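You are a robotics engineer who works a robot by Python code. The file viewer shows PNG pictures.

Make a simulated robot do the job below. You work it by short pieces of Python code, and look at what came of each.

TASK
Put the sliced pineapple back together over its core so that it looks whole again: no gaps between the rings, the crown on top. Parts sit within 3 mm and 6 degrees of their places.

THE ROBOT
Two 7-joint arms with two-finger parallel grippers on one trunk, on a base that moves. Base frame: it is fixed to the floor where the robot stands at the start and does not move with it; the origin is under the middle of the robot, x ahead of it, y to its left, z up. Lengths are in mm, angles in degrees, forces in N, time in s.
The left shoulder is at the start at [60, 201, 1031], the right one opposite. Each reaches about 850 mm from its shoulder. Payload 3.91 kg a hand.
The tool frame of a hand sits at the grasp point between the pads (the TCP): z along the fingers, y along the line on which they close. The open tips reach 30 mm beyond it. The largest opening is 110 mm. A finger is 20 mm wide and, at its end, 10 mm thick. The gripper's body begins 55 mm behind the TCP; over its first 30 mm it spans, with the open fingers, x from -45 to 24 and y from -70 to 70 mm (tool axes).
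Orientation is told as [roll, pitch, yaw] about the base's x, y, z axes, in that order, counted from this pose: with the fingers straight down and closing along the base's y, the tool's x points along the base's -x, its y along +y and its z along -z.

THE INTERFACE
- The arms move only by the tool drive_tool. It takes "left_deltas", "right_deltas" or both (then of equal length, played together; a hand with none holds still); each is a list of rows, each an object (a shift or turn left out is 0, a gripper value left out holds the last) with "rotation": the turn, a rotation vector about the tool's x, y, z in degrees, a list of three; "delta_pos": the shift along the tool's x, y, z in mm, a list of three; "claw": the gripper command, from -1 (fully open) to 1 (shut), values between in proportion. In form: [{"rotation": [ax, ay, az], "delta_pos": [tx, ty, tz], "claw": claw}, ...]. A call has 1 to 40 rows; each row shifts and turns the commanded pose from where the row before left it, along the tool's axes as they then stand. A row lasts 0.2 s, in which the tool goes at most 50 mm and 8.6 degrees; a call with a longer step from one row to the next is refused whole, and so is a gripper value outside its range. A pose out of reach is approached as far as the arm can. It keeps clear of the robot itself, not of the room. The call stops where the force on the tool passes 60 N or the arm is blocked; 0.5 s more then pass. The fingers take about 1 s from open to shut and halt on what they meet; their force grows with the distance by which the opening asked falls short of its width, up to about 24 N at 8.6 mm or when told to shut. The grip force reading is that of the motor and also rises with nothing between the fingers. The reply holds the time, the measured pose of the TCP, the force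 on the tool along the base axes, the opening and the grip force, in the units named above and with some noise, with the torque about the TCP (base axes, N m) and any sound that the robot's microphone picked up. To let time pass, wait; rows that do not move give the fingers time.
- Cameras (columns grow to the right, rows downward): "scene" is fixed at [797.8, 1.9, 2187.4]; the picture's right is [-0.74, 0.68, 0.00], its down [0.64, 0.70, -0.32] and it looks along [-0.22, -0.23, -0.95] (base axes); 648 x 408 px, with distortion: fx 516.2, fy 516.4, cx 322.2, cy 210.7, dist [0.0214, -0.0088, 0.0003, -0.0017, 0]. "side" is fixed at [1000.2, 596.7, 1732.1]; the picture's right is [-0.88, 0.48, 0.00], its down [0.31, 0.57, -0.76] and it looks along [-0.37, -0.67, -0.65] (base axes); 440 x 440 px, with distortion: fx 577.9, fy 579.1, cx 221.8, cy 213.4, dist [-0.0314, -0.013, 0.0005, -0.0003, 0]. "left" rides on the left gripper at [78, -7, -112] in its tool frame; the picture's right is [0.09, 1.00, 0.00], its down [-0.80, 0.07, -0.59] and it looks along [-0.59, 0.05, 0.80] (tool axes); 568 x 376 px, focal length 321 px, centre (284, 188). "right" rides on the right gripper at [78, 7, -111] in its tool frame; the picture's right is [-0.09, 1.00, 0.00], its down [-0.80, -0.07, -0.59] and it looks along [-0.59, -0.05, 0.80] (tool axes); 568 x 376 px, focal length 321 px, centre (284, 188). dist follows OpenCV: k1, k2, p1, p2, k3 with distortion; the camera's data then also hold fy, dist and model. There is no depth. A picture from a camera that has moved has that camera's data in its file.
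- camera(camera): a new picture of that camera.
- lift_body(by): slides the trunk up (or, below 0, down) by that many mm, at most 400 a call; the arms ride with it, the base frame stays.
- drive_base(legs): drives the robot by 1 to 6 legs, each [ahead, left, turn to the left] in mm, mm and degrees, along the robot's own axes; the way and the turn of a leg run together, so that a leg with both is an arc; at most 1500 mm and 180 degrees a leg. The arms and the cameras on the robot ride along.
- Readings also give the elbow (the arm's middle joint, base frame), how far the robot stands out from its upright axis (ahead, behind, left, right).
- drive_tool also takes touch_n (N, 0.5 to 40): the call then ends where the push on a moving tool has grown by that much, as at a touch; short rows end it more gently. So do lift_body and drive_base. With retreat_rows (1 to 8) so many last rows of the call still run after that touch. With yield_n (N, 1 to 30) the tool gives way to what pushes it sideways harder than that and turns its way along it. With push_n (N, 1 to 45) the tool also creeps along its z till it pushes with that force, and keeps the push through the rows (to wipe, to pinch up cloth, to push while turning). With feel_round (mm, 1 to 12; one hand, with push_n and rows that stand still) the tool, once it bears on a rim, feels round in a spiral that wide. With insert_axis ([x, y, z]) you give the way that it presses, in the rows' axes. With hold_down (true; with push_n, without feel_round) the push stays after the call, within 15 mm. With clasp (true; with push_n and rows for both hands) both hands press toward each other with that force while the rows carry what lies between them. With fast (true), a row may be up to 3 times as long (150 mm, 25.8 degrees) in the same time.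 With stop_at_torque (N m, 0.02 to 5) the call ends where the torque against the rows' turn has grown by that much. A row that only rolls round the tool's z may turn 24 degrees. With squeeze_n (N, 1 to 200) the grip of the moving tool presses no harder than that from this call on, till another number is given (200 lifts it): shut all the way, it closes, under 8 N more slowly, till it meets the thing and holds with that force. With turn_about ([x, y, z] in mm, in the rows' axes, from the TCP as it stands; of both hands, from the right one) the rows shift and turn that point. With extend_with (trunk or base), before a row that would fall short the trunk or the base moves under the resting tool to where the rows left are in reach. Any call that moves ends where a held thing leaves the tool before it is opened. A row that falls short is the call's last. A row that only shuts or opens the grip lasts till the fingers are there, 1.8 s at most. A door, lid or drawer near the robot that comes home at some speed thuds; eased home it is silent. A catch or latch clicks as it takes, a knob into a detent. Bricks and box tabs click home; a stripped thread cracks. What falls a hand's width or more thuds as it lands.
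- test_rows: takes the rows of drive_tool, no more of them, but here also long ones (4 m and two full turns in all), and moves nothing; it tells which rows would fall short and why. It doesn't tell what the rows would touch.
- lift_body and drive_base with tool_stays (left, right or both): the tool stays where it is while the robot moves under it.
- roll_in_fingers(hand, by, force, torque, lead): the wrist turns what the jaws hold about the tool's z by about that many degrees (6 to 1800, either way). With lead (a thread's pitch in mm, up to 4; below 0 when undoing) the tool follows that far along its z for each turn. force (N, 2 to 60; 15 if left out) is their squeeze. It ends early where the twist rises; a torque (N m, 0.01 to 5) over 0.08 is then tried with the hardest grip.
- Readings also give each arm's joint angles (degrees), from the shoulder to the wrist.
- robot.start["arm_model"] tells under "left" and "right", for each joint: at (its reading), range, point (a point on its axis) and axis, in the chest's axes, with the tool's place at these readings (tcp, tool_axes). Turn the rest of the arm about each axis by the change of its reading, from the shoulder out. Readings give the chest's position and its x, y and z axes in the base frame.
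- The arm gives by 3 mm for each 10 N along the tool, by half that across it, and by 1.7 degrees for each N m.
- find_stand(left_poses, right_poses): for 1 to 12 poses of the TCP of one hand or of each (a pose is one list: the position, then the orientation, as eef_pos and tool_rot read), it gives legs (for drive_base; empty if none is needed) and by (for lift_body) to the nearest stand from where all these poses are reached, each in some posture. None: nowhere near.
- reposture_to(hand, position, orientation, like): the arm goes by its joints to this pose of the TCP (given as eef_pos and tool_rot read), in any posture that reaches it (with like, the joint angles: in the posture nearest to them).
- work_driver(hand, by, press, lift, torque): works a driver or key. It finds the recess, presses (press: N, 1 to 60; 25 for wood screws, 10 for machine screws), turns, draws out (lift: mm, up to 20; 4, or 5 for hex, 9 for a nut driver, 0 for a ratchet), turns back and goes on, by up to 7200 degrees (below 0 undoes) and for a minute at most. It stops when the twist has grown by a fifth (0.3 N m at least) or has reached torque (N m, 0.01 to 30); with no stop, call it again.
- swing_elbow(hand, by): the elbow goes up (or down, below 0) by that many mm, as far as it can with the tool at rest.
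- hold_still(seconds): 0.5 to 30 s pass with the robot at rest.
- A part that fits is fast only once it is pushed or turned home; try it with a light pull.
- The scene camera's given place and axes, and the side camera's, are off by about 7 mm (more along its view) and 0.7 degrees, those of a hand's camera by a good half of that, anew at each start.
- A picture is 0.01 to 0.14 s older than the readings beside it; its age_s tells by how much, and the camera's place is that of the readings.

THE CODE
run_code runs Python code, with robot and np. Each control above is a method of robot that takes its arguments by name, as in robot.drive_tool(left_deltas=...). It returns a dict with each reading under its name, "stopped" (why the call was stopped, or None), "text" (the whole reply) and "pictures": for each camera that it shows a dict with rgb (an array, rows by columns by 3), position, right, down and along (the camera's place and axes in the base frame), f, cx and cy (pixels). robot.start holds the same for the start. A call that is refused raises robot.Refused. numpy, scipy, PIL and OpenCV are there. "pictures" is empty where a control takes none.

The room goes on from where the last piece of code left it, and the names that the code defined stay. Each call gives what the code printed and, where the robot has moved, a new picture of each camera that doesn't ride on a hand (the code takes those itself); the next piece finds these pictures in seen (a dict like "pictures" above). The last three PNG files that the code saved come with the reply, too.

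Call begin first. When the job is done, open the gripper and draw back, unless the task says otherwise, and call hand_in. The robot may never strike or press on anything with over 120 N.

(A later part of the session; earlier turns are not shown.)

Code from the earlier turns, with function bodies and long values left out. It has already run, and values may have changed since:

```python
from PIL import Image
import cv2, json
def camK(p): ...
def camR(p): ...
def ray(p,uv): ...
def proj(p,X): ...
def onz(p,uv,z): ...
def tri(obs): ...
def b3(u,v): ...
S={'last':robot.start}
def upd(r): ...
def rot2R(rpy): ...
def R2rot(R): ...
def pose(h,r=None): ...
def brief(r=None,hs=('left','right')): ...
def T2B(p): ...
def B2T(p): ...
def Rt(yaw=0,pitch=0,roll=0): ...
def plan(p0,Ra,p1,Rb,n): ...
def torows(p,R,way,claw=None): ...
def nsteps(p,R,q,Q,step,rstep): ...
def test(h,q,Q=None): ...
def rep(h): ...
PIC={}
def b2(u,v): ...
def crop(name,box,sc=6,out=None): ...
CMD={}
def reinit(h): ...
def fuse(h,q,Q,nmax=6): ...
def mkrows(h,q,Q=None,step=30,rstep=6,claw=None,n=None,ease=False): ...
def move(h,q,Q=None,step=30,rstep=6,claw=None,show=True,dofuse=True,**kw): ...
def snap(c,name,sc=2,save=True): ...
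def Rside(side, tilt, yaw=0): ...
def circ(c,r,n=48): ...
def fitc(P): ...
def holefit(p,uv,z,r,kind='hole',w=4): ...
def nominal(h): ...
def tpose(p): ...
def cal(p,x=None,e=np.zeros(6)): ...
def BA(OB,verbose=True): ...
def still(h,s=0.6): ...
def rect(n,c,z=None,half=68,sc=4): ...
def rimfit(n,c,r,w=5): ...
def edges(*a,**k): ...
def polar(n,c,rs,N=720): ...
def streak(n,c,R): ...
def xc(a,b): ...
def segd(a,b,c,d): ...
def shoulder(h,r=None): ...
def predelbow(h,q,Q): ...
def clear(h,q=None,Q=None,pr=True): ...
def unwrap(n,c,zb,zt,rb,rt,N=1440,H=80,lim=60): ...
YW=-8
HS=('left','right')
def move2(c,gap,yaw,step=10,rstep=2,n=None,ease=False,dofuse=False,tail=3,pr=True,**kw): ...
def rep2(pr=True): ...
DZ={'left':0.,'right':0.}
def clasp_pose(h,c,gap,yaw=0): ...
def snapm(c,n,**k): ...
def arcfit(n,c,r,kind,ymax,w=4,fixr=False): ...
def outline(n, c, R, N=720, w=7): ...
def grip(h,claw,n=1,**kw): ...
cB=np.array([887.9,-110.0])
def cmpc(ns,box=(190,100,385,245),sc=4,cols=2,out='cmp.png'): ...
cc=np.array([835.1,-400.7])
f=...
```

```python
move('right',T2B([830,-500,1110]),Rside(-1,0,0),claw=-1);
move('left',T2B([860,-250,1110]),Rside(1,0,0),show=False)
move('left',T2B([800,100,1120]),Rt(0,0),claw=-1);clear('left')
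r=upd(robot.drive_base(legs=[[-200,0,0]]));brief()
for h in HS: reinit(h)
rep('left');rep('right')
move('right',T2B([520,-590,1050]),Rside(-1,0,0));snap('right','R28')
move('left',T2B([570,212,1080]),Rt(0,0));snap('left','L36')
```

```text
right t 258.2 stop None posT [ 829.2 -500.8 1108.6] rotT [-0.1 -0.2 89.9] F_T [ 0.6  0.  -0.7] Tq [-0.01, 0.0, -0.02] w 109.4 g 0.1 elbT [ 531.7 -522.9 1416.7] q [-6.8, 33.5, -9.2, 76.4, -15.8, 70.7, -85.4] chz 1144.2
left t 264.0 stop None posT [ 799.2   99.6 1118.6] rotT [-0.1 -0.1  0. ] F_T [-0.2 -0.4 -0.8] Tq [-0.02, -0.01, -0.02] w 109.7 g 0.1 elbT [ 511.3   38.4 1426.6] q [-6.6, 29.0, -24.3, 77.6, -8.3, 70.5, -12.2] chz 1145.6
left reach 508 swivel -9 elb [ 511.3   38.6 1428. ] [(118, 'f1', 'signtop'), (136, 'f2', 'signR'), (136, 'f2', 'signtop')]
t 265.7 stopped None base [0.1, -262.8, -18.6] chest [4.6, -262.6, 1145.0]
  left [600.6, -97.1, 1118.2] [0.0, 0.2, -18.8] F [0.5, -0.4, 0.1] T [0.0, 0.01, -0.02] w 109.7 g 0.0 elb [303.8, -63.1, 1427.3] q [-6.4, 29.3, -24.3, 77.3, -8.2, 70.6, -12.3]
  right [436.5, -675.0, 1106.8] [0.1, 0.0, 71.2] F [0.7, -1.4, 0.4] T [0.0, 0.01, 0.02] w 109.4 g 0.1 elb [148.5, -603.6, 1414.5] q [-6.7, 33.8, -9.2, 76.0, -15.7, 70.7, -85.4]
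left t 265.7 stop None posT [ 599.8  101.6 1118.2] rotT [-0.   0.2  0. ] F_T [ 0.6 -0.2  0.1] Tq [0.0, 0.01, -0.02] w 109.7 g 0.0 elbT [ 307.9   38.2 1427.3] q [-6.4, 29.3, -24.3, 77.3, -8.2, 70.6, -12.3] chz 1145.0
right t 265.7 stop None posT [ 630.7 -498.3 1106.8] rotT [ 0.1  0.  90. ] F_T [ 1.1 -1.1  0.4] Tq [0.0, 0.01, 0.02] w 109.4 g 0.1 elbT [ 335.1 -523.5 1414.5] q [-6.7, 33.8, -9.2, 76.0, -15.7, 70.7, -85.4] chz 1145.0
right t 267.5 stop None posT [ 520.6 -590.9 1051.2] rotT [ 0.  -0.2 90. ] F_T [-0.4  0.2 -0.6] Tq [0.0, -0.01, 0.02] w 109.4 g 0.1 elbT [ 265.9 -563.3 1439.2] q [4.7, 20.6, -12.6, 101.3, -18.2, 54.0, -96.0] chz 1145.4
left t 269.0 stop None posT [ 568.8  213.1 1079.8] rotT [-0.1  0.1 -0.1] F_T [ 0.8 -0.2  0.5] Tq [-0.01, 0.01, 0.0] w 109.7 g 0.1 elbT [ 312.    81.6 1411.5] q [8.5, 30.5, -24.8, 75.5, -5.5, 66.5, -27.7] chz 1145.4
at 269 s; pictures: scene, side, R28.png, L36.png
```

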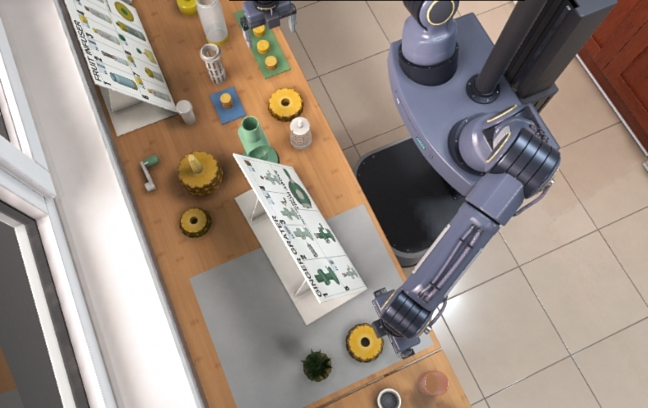

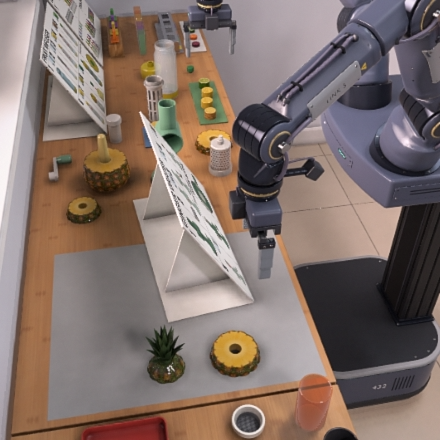

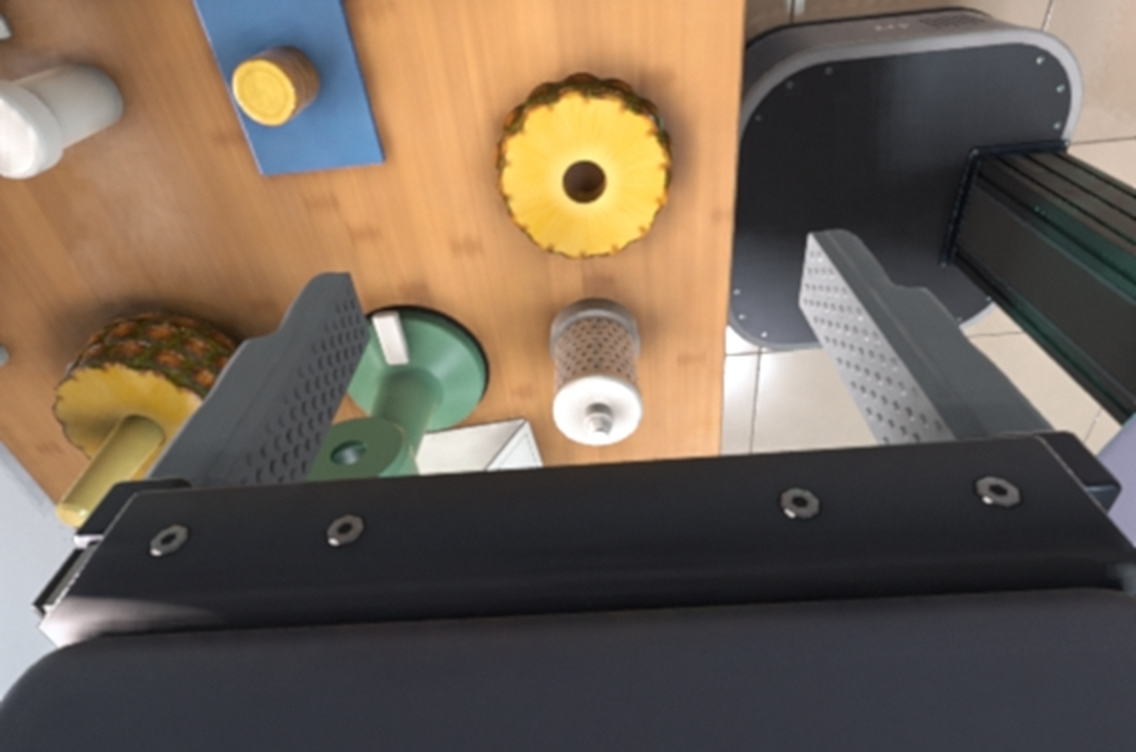

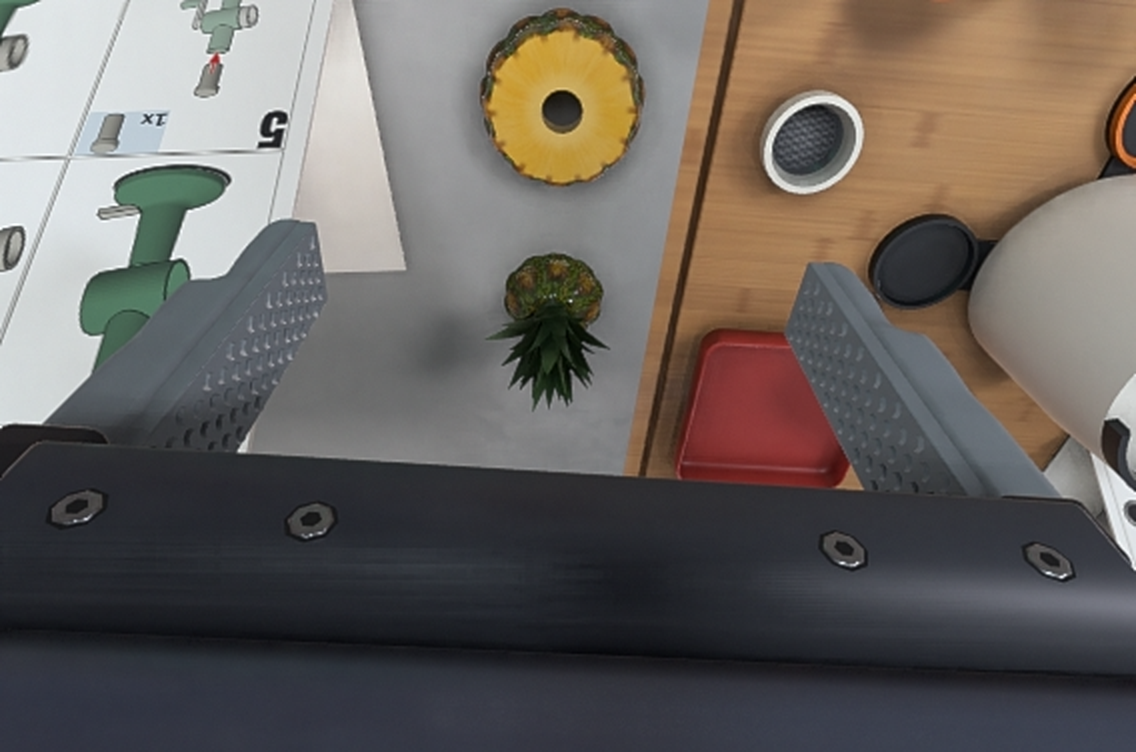

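```python
move('right',T2B([525,-500,1050]),Rside(-1,-20,0),show=False);snap('right','R29',save=False)
move('right',T2B([521,-580,930]),Rside(-1,0,0));snap('right','R30',save=False)
move('right',T2B([521,-560,860]),Rside(-1,0,0));snap('right','R31')
move('left',T2B([620,212,1030]),Rt(0,20));snap('left','L37',save=False)
move('left',T2B([560,212,900]),Rt(0,0));snap('left','L38')
for n in('R28','R29','R30','R31'):
    p=cal(PIC[n]);c,r,s,u=holefit(p,proj(p,T2B([520.5,-531,782.5])),782.5,13.2);print(n,B2T(c),2*r,s,B2T(p['position']))
for n in('L36','L37','L38'):
    p=cal(PIC[n]);c,r,s,u=holefit(p,proj(p,T2B([599.3,212,782.5])),782.5,12.2);print(n,B2T(c),2*r,s,B2T(p['position']))
ims=[rect('R29',T2B([520.5,-531,761])),rect('L37',T2B([599.3,212,761]))]
Image.fromarray(np.hstack(ims)).save('faces.png')
```

```text
right t 272.1 stop None posT [ 518.8 -581.4  927.9] rotT [-0.1  0.2 89.8] F_T [-0.2 -0.4  1.3] Tq [0.0, -0.02, -0.02] w 109.4 g 0.1 elbT [ 336.2 -585.4 1388.1] q [13.1, 35.3, -8.2, 105.4, -25.4, 35.2, -88.9] chz 1143.9
right t 273.3 stop None posT [ 520.4 -561.8  860.8] rotT [ 0.1  0.  90.2] F_T [-0.2 -0.8  0.2] Tq [-0.02, -0.03, -0.02] w 109.4 g 0.0 elbT [ 384.4 -575.8 1347.8] q [12.1, 46.1, -10.3, 104.9, -27.6, 25.3, -84.1] chz 1143.9
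left t 274.6 stop None posT [ 618.8  212.7 1030.2] rotT [ 0.  20.1  0.2] F_T [0.  0.5 0.5] Tq [0.01, 0.0, 0.02] w 109.7 g 0.1 elbT [ 416.4   79.3 1301.5] q [12.5, 55.5, -25.0, 42.9, -6.2, 93.2, -25.3] chz 1145.1
left t 276.0 stop None posT [560.4 212.  900.7] rotT [-0.3 -0.3  0.2] F_T [0.8 0.4 0. ] Tq [-0.03, 0.01, 0.0] w 109.7 g 0.0 elbT [ 375.4  106.1 1339.3] q [18.4, 46.2, -20.7, 83.0, -2.6, 41.7, -29.9] chz 1145.1
R28 [ 520.2 -529.5  782.5] 26.309320021085124 0.16757581382809802 [ 514.9 -668.5 1164.3]
R29 [ 519.9 -529.5  782.5] 26.302628093148765 0.1124753078607758 [ 518.9 -532.4 1183.4]
R30 [ 520.  -528.2  782.5] 26.639692528985098 0.06999236798968057 [ 513.8 -658.2 1042.4]
R31 [ 520.1 -529.2  782.5] 26.973447671689538 0.05319146186504613 [ 515.4 -638.6  974.1]
L36 [598.8 213.2 782.5] 24.64490798724718 0.17477830625745414 [ 498.5  208.6 1186.7]
L37 [599.7 212.5 782.5] 24.667357392603176 0.13710748409659257 [ 589.4  207.9 1154.6]
L38 [599.7 213.9 782.5] 25.018913118283894 0.07355409585764029 [ 489.2  207.8 1006.9]
at 276 s; pictures: scene, side, R31.png, L38.png, faces.png
```

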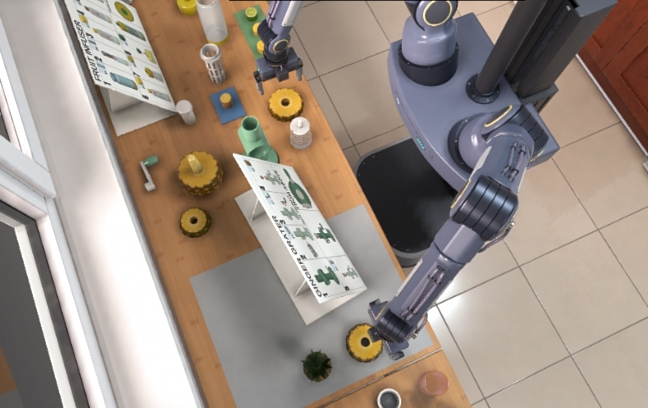

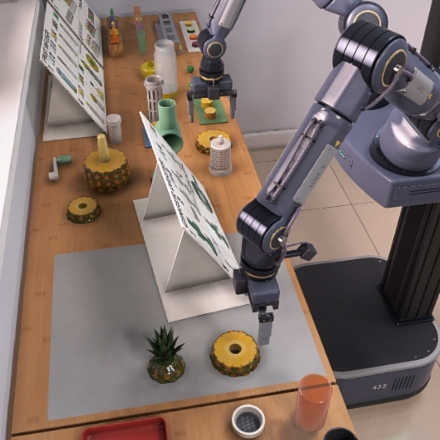

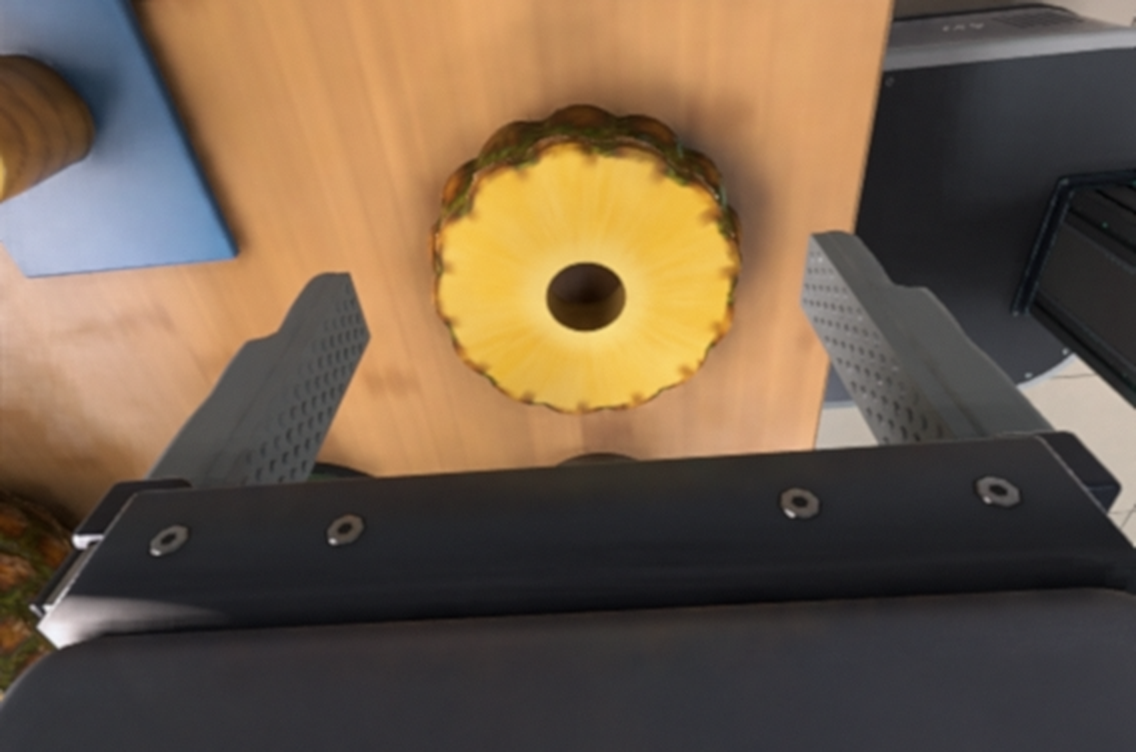

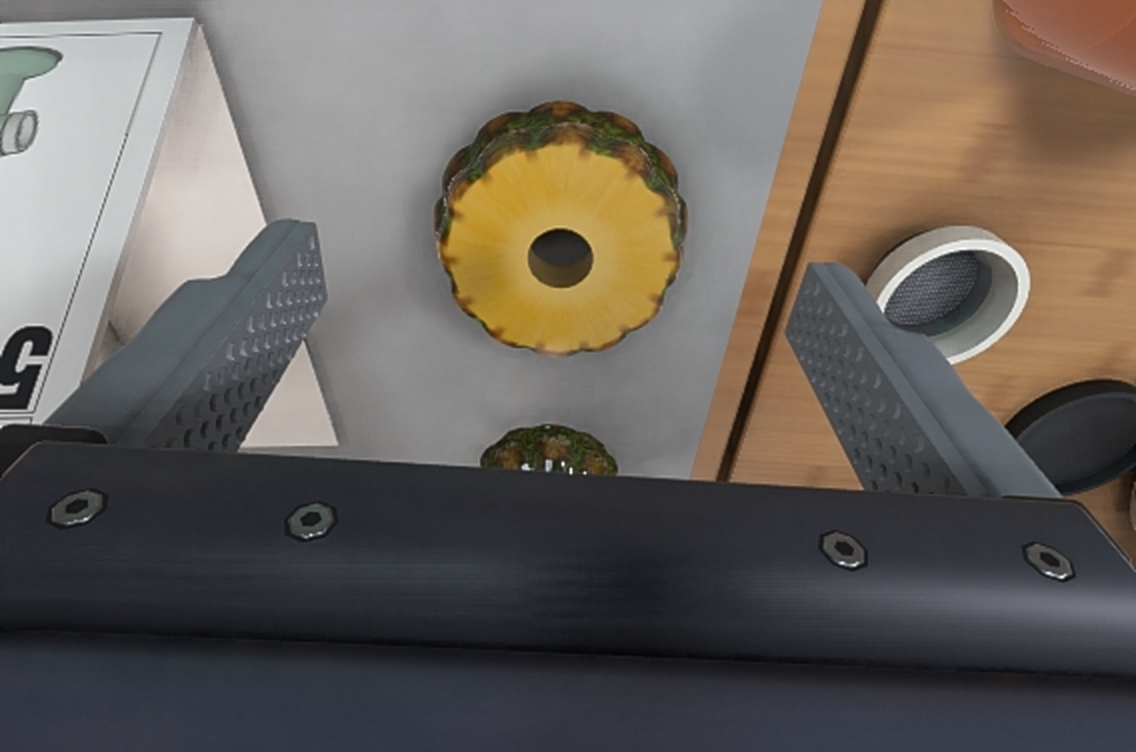

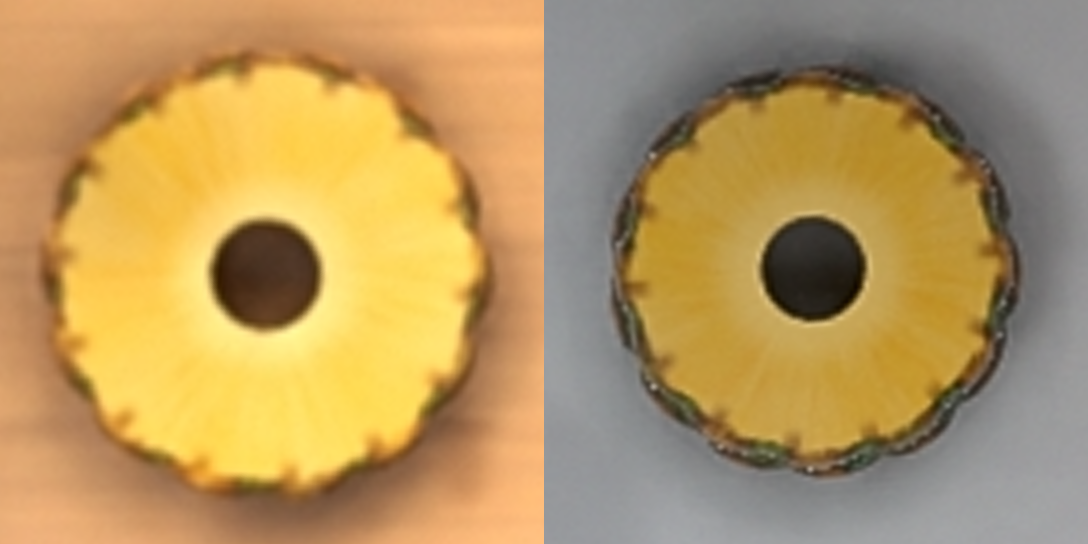

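```python
from PIL import ImageDraw
def strip(n,c,R,lab,w=7,g=1.3):
    P,_=outline(n,T2B(c),R,1440,w);P=np.clip(P[::-1]*g,0,255).astype(np.uint8);P=cv2.resize(P,(1440,80))
    im=Image.fromarray(P);ImageDraw.Draw(im).text((2,2),lab,fill=(255,0,255));return np.array(im)
def ctr(n,z,c,r):
    p=cal(PIC[n]);return B2T(holefit(p,proj(p,T2B([*c,z])),z,r)[0])[:2]
c27=ctr('L27',782.5,(888,-110),14.7);c31=ctr('R31',782.5,(520,-529),13.4);c29=ctr('R29',782.5,(520,-529),13.4);c38=ctr('L38',782.5,(599.5,213),12.4);c37=ctr('L37',782.5,(599.5,213),12.4)
c19=ctr('L19',782.5,(901,-284),11);c13=ctr('R13',782.5,(901,-284),11);c11=ctr('L11',782.5,(901,-284),11)
rows=[strip('L27',[*c27,782.5],55,'B top before'),strip('L35',[835.4,-402.5,835.8],55,'B top now'),strip('R27',[835.4,-402.5,835.8],55,'B top now',g=1),
strip('R31',[*c31,760],55,'D bottom',g=1),strip('R29',[*c29,760],55,'D bottom',g=1),strip('R31',[*c31,782.5],50,'D top',g=1),
strip('L38',[*c38,760.3],50,'C bottom'),strip('L37',[*c37,760.3],50,'C bottom'),strip('L38',[*c38,782.5],44,'C top'),strip('L19',[*c19,760],44,'E bottom'),strip('R13',[*c13,760],44,'E bottom'),strip('L11',[*c11,782.5],36,'E top')]
Image.fromarray(np.vstack(rows)).save('uw.png')
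```

```text
at 276 s; pictures: uw.png
```

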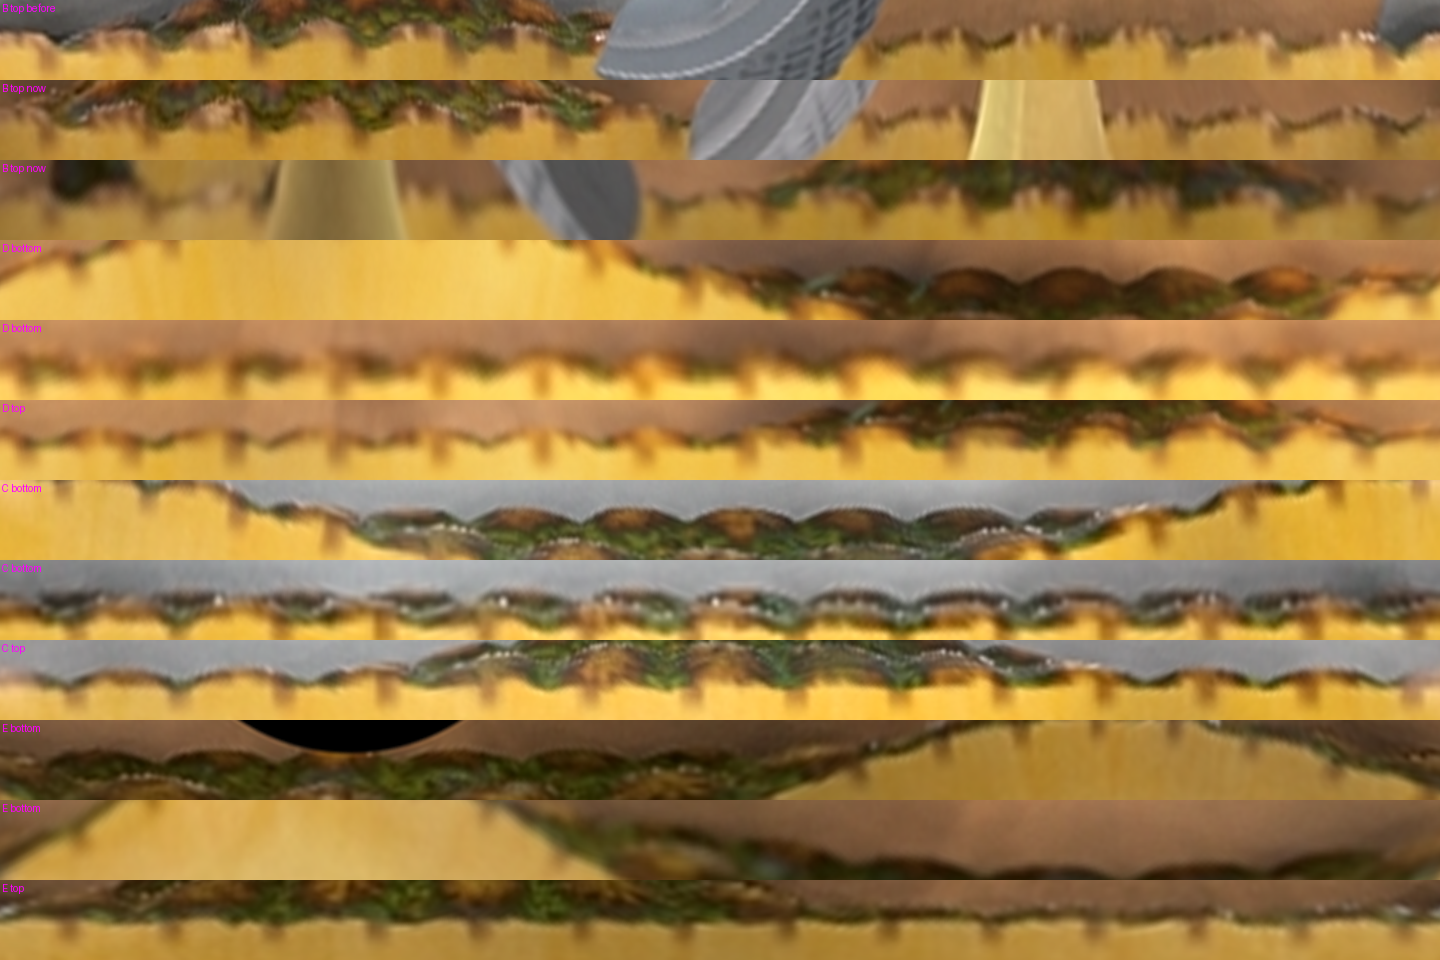

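```python
Q=Rside(-1,0,0);cD=np.array([520.1,-529.3])
move('right',T2B([*cD,840]),Q,step=10,claw=-1);clear('right')
move('right',T2B([*cD,820]),Q,step=5)
move('right',T2B([*cD,800]),Q,step=3,touch_n=4)
snap('right','R32',save=False)
if not S['last']['stopped']:
    grip('right',1,3,squeeze_n=20);still('right');snap('right','R33',save=False)
    move('right',T2B([*cD,815]),Q,step=2.5)
    still('right');snap('right','R34',save=False)
    still('right',4);snap('right','R35',save=False)
    cmpc(['R32','R33','R34','R35'],box=(130,40,450,250),sc=2)
```

```text
right t 277.3 stop None posT [ 520.  -528.7  839.1] rotT [ 0.  -0.1 90. ] F_T [ 0.2  0.7 -0.3] Tq [0.05, 0.03, 0.03] w 109.4 g 0.0 elbT [ 407.2 -552.  1337.2] q [7.3, 50.6, -12.3, 105.7, -28.0, 21.4, -78.7] chz 1145.1
right reach 394 swivel 10 elb [ 408.3 -551.8 1334.5] [(54, 'body', 'barrel'), (59, 'bump', 'drum'), (71, 'body', 'drum')]
right t 278.3 stop None posT [ 518.9 -529.1  820.1] rotT [ 0.   0.  90.2] F_T [ 0.2 -0.2 -0.5] Tq [0.0, -0.02, 0.02] w 109.4 g 0.1 elbT [ 418.4 -548.  1317.4] q [8.0, 53.6, -12.8, 104.6, -28.5, 19.2, -78.4] chz 1145.1
right t 280.0 stop None posT [ 518.9 -530.   800. ] rotT [ 0.1  0.  90. ] F_T [ 0.5 -0.2  0.1] Tq [0.01, -0.02, -0.01] w 109.4 g 0.1 elbT [ 427.  -550.2 1302.5] q [8.5, 57.0, -13.2, 103.1, -28.8, 17.3, -77.9] chz 1145.1
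right t 281.6 stop None posT [ 519.3 -530.2  799.7] rotT [ 0.1  0.  90.2] F_T [-0.3 -0.2  3.1] Tq [-0.03, -0.26, 0.0] w 97.8 g 16.9 elbT [ 426.1 -550.  1301.3] q [8.5, 57.0, -13.3, 103.0, -28.8, 17.2, -77.9] chz 1145.1
right t 282.2 stop None posT [ 518.9 -530.4  799.8] rotT [ 0.1  0.  90.2] F_T [0.3 0.5 2. ] Tq [-0.01, -0.15, -0.01] w 97.7 g 16.9 elbT [ 426.1 -550.  1301.3] q [8.5, 57.0, -13.3, 103.0, -28.9, 17.1, -77.9] chz 1145.1
right t 283.9 stop None posT [ 518.6 -530.   814.4] rotT [ 0.2  0.  90.2] F_T [-0.  -0.2 -1.5] Tq [-0.01, 0.03, 0.01] w 97.0 g 16.1 elbT [ 422.7 -549.6 1316. ] q [8.2, 54.6, -12.8, 104.1, -28.8, 18.8, -78.1] chz 1145.1
right t 284.5 stop None posT [ 518.7 -530.1  814.4] rotT [ 0.2  0.  90.2] F_T [-0.1  0.4 -2.1] Tq [0.0, 0.01, 0.0] w 97.0 g 15.7 elbT [ 422.7 -549.6 1316. ] q [8.2, 54.6, -12.8, 104.1, -28.8, 18.8, -78.1] chz 1145.1
right t 288.5 stop None posT [ 518.7 -530.1  814.3] rotT [ 0.2  0.  90.2] F_T [ 0.  -0.6 -2.6] Tq [0.01, -0.03, 0.01] w 97.0 g 16.8 elbT [ 422.7 -549.6 1316. ] q [8.2, 54.6, -12.8, 104.1, -28.8, 18.8, -78.1] chz 1145.1
at 289 s; pictures: scene, side, cmp.png
```

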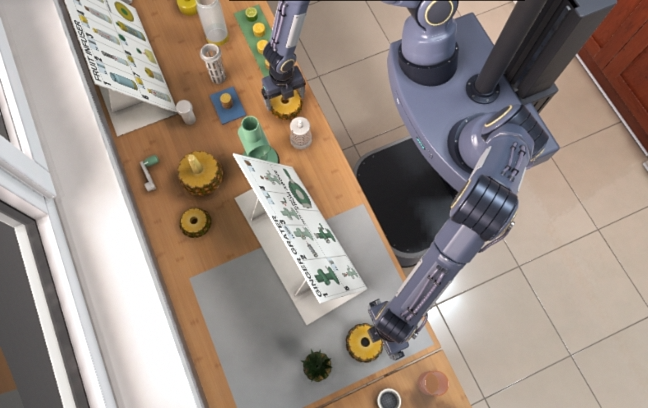

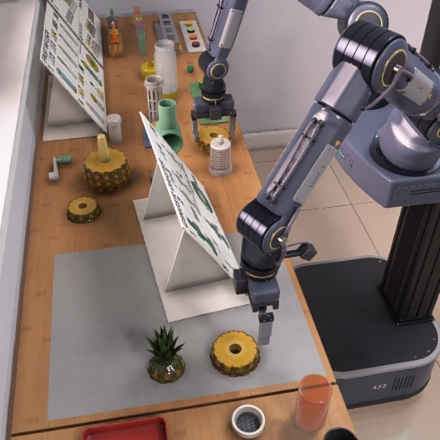

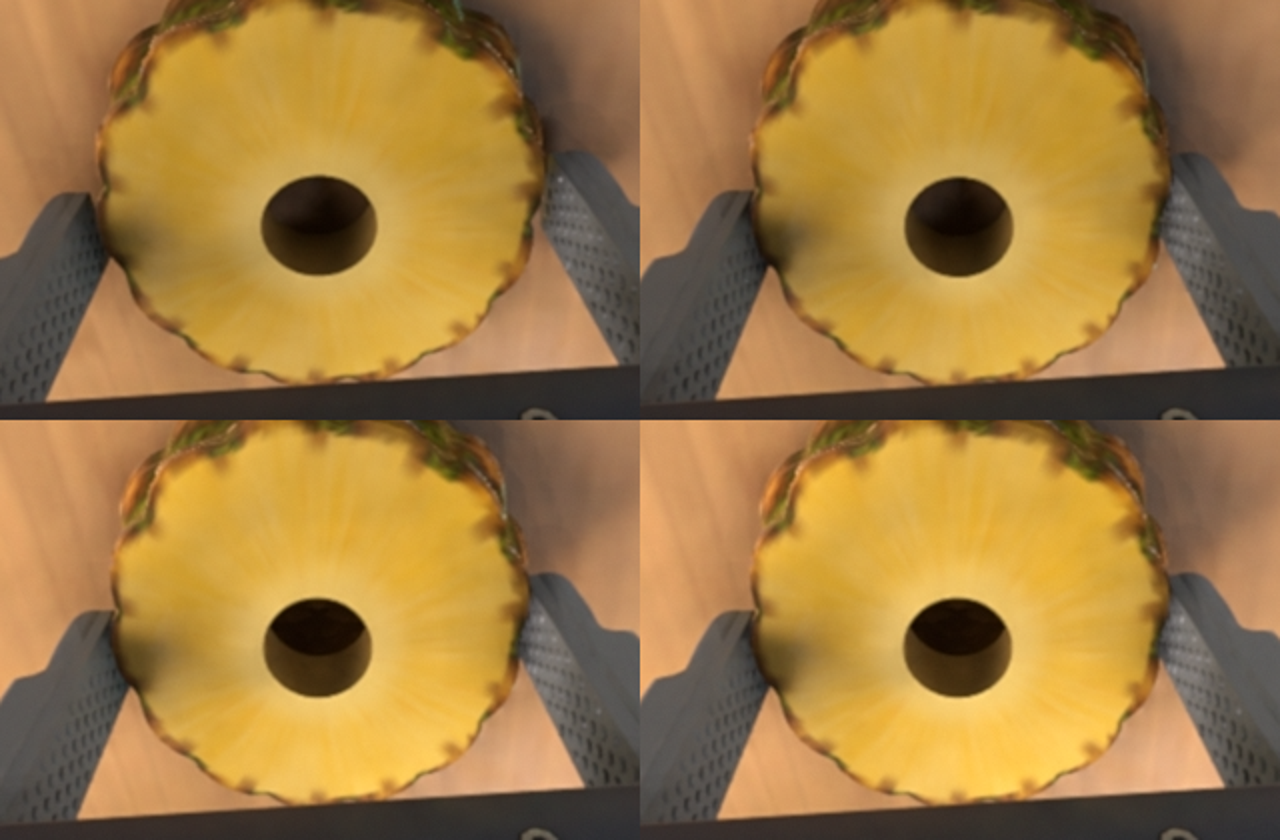

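```python
grip('right',1,4,squeeze_n=10);still('right',2);snap('right','R36',save=False)
move('right',T2B([*cD,825]),Q,step=5);still('right',3);snap('right','R37',save=False)
cmpc(['R32','R35','R36','R37'],box=(130,30,450,250),sc=2)
```

```text
right t 289.4 stop None posT [ 518.7 -529.5  814.2] rotT [ 0.2  0.1 90.2] F_T [ 0.7  0.4 -1.9] Tq [0.0, 0.04, -0.03] w 97.9 g 11.9 elbT [ 418.8 -550.3 1314.2] q [8.1, 54.6, -12.8, 104.1, -28.7, 18.9, -78.0] chz 1145.1
right t 291.4 stop None posT [ 518.7 -529.5  814.2] rotT [ 0.2  0.1 90.2] F_T [ 0.4  0.3 -1.2] Tq [-0.02, 0.01, -0.02] w 97.9 g 11.9 elbT [ 418.8 -550.3 1314.2] q [8.1, 54.6, -12.8, 104.1, -28.7, 18.9, -78.0] chz 1145.1
right t 292.3 stop None posT [ 521.  -529.6  824.7] rotT [ 0.1  0.1 90.2] F_T [-0.2  0.7 -1.7] Tq [-0.01, 0.02, -0.03] w 97.9 g 11.4 elbT [ 414.  -549.3 1325.1] q [7.1, 53.1, -13.4, 104.6, -26.8, 19.8, -79.7] chz 1144.9
right t 295.3 stop None posT [ 520.3 -529.9  824.6] rotT [ 0.2  0.1 90.2] F_T [-0.2  0.2 -1.1] Tq [0.01, -0.01, 0.01] w 97.9 g 11.5 elbT [ 413.7 -548.6 1326.9] q [7.3, 53.1, -13.3, 104.5, -26.8, 20.0, -79.8] chz 1144.9
at 295 s; pictures: scene, side, cmp.png
```

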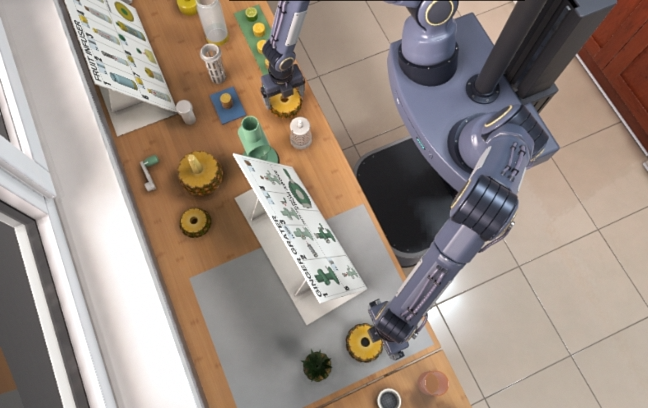

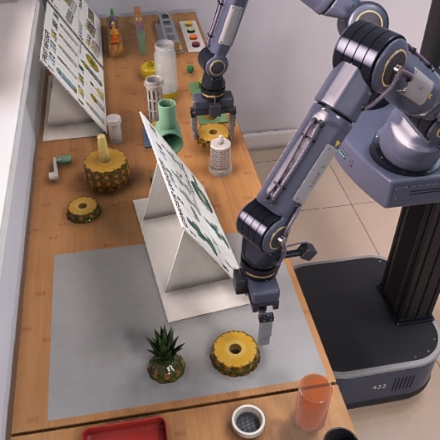

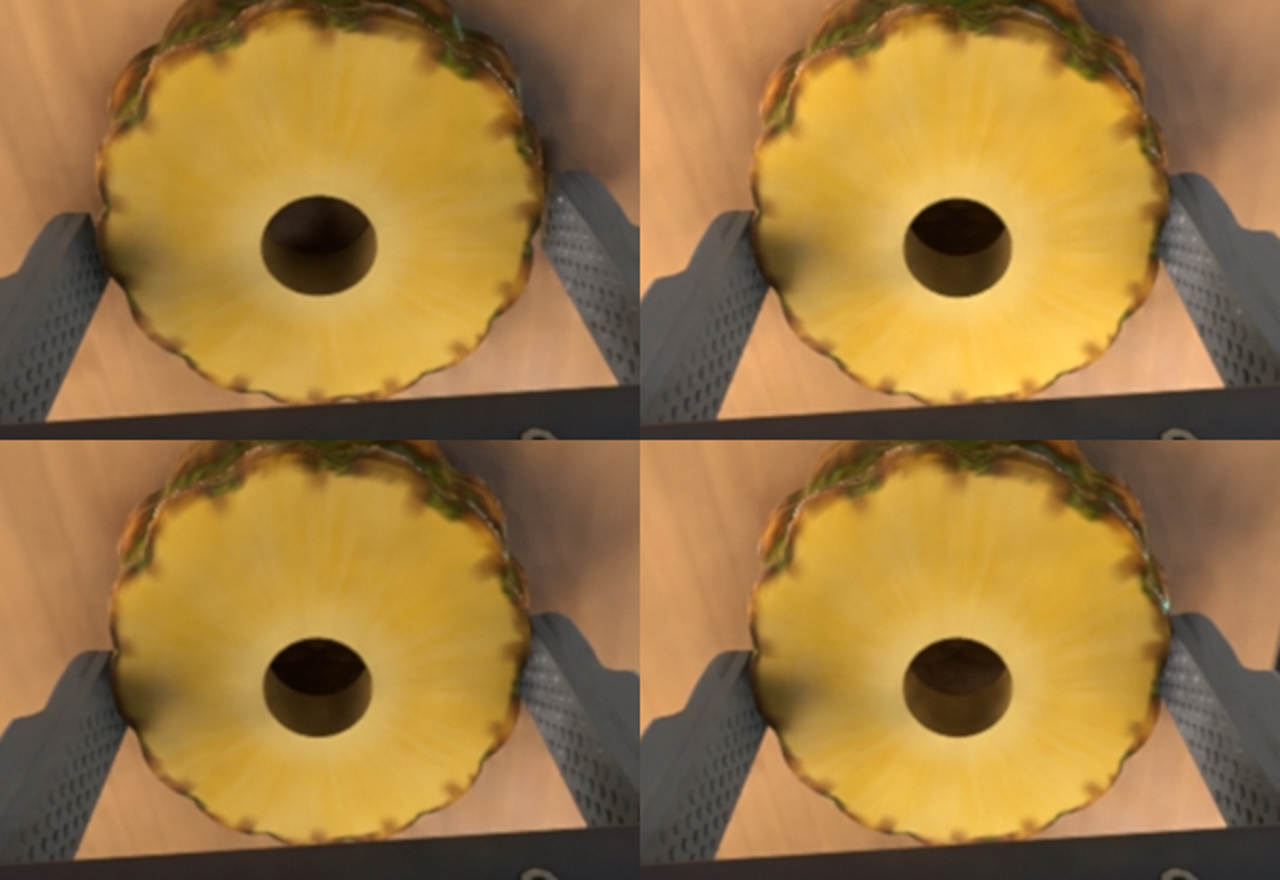

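```python
move('right',T2B([*cD,1080]),Q,step=15)
move('left',T2B([560,212,1100]),Rt(0,0))
r=upd(robot.drive_base(legs=[[200,0,0]]));brief();print(B2T([*r['robot x, y, heading'][:2],0]))
for h in HS: reinit(h)
Qd=Rside(-1,0,18.1)
move('right',T2B([860,-480,1040]),Qd,step=15,rstep=3);clear('right')
snap('right','R38')
print(proj(cal(PIC['R38']),T2B([835.3,-403,912]))*2+.5)
clear('right',T2B([835.3,-403,960]),Qd);clear('right',T2B([835.3,-403,876]),Qd)
```

```text
right t 299.5 stop None posT [ 520.1 -529.  1080.3] rotT [ 0.2  0.1 90.2] F_T [ 0.8  0.5 -1.4] Tq [0.0, -0.01, -0.01] w 97.9 g 11.6 elbT [ 249.3 -555.8 1446.6] q [-0.1, 18.2, -5.7, 102.8, -21.4, 59.0, -84.2] chz 1144.3
left t 301.4 stop None posT [ 560.9  212.1 1100.5] rotT [-0.3 -0.2  0.2] F_T [0.4 1.1 0.6] Tq [-0.02, -0.01, 0.0] w 109.7 g 0.0 elbT [ 302.3   77.3 1417.4] q [7.4, 27.6, -25.4, 75.9, -6.0, 68.7, -27.7] chz 1143.9
t 303.3 stopped None base [185.5, -325.4, -18.5] chest [189.6, -323.6, 1145.5]
  left [783.7, -40.2, 1100.5] [0.1, -0.3, -18.5] F [0.7, 0.4, -0.2] T [0.01, 0.02, 0.0] w 109.7 g 0.0 elb [491.5, -82.0, 1421.0] q [7.1, 27.5, -25.5, 76.2, -6.4, 68.4, -27.4]
  right [509.1, -730.4, 1079.8] [0.2, 0.1, 71.5] F [-0.1, 0.0, -1.5] T [-0.01, 0.02, -0.01] w 97.9 g 12.0 elb [244.6, -669.0, 1448.0] q [-0.1, 18.3, -5.7, 102.7, -21.4, 59.1, -84.1]
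[ 280.5 -248.3    0. ]
right t 306.0 stop None posT [ 860.3 -478.7 1039.9] rotT [ -0.2  -0.2 108.1] F_T [-0.8 -0.6 -1.7] Tq [0.02, 0.03, -0.01] w 97.9 g 12.2 elbT [ 575.2 -531.1 1372.5] q [0.1, 43.7, 0.0, 72.2, -21.9, 65.4, -98.3] chz 1145.5
right reach 526 swivel 21 elb [ 579.7 -531.  1372.3] [(102, 'f1', 'sill'), (138, 'body', 'sill'), (139, 'f2', 'green')]
[591.7 334.9]
right reach 493 swivel 21 elb [ 605.7 -500.5 1352.4] [(68, 'f2', 'barrel'), (69, 'body', 'green'), (78, 'body', 'signL')]
right reach 497 swivel 21 elb [ 638.2 -496.8 1304. ] [(56, 'body', 'barrel'), (59, 'f2', 'barrel'), (62, 'body', 'green')]
at 306 s; pictures: scene, side, R38.png
```

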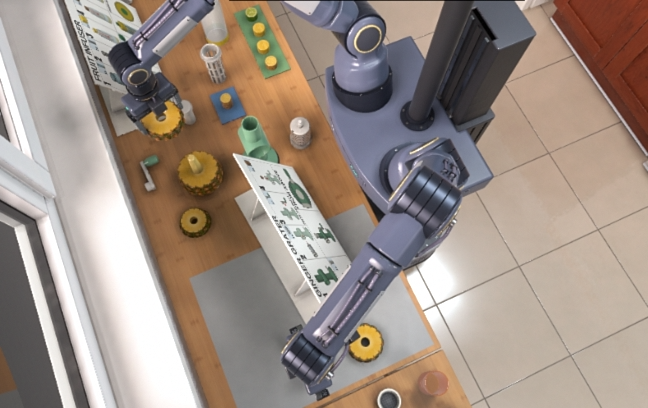

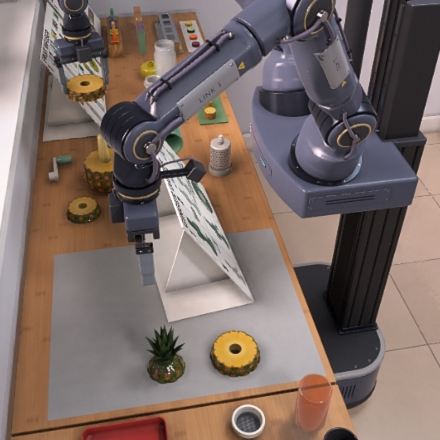

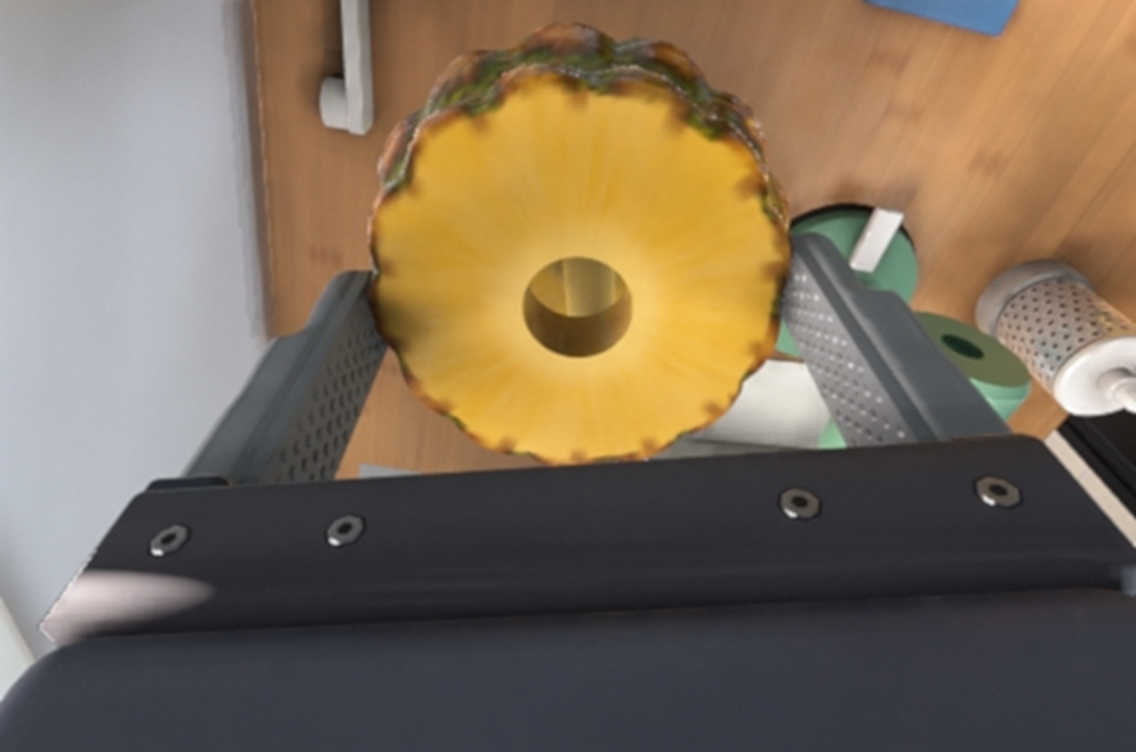

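```python
def inhand(n,dz,r):
    p=cal(PIC[n]);t,R=tpose(PIC[n]);c0=t+[0,0,-dz]
    E=edges(p,c0,r,'hole',4,72);P=onz(p,E,c0[2]);c,rr,s=fitc(P)
    E=edges(p,c,rr,'hole',3,72);P=onz(p,E,c0[2]);c,rr,s=fitc(P)
    L=(P-t)@R
    print(n,'hole in tool',R.T@(c-t),'dia',round(2*rr,1),'x ext',np.round([L[:,0].min(),L[:,0].max()],1),'y ext',np.round([L[:,1].min(),L[:,1].max()],1))
    return R.T@(c-t)
for n in('R32','R33','R37','R38'): o=inhand(n,17.3,13.2)
CORE=np.array([835.3,-403.0])
def over(o,Q,z,c=None):
    c=CORE if c is None else c
    p=T2B([*c,z])-Q@np.array([o[0],o[1],0]);p[2]=z;return p
def descend(h,o,Q,zs,fz=1.5,c=None):
    for z,st in zs:
        q=over(o,Q,z,c);rows=mkrows(h,q,Q,step=st)+[{}]*3
        r=upd(robot.drive_tool(**{h+'_deltas':rows}))
        F=B2T(r[h+'_wrist_force'])
        if r['stopped']: reinit(h)
        elif F[2]<0.3 and np.linalg.norm(F[:2])<1.5: fuse(h,q,Q)
        else: CMD[h]=(q,Q)
        print(z,r['stopped'],B2T(r[h+'_eef_pos']),'F',F,'Tq',r[h+'_wrist_torque'],'w',r[h+'_gripper_width'])
        if r['stopped'] or F[2]>fz or np.linalg.norm(F[:2])>4: print('contact');return z
move('right',over(o,Qd,1000),Qd,step=15)
descend('right',o,Qd,[(975,8),(962,5)])
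snap('right','R39')
move('left',T2B([850,0,1100]),Rside(1,10),show=False)
clear('left',T2B([880,-220,960]),Rside(1,30,-12))
move('left',T2B([885,-190,960]),Rside(1,30,-12));clear('left');snap('left','L39')
```

```text
R32 hole in tool [ 0.2  0.2 17.3] dia 27.2 x ext [-13.4  13.8] y ext [-13.5  13.8]
R33 hole in tool [-0.2  0.1 17.3] dia 26.4 x ext [-13.8  13.5] y ext [-12.7  12.9]
R37 hole in tool [-0.3 -0.2 17.3] dia 26.4 x ext [-13.8  13.3] y ext [-13.1  12.6]
R38 hole in tool [-0.1 -0.2 17.3] dia 26.6 x ext [-13.9  13.5] y ext [-13.1  12.6]
right t 307.8 stop None posT [ 833.9 -403.7 1000.6] rotT [  0.    0.  108.1] F_T [ 0.5  0.1 -1.3] Tq [0.0, 0.01, -0.01] w 97.9 g 11.5 elbT [ 582.3 -496.5 1373.6] q [-6.9, 46.3, -0.3, 81.0, -23.6, 57.2, -87.3] chz 1145.5
975 None [ 835.7 -403.5  975.7] F [ 0.3  0.3 -0.8] Tq [0.02, -0.01, 0.03] w 97.9
962 None [ 833.6 -402.6  960.3] F [-0.2  0.2 -1.6] Tq [0.0, 0.01, -0.02] w 97.9
left reach 565 swivel -21 elb [ 645.9  -27.8 1291.3] [(62, 'body', 'sill'), (73, 'f2', 'sill'), (80, 'body', 'signtop')]
left t 316.3 stop None posT [ 884.4 -191.4  958.4] rotT [  -0.3  -29.9 -102. ] F_T [-0.3 -0.3 -0.3] Tq [0.02, -0.01, 0.01] w 109.7 g 0.2 elbT [ 643.3    9.7 1278.8] q [1.1, 64.9, 12.5, 58.6, -1.8, 62.6, -95.6] chz 1145.5
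left reach 567 swivel -30 elb [ 647.9    9.1 1278.3] [(57, 'body', 'sill'), (69, 'f2', 'sill'), (89, 'body', 'signtop')]
at 316 s; pictures: scene, side, R39.png, L39.png
```

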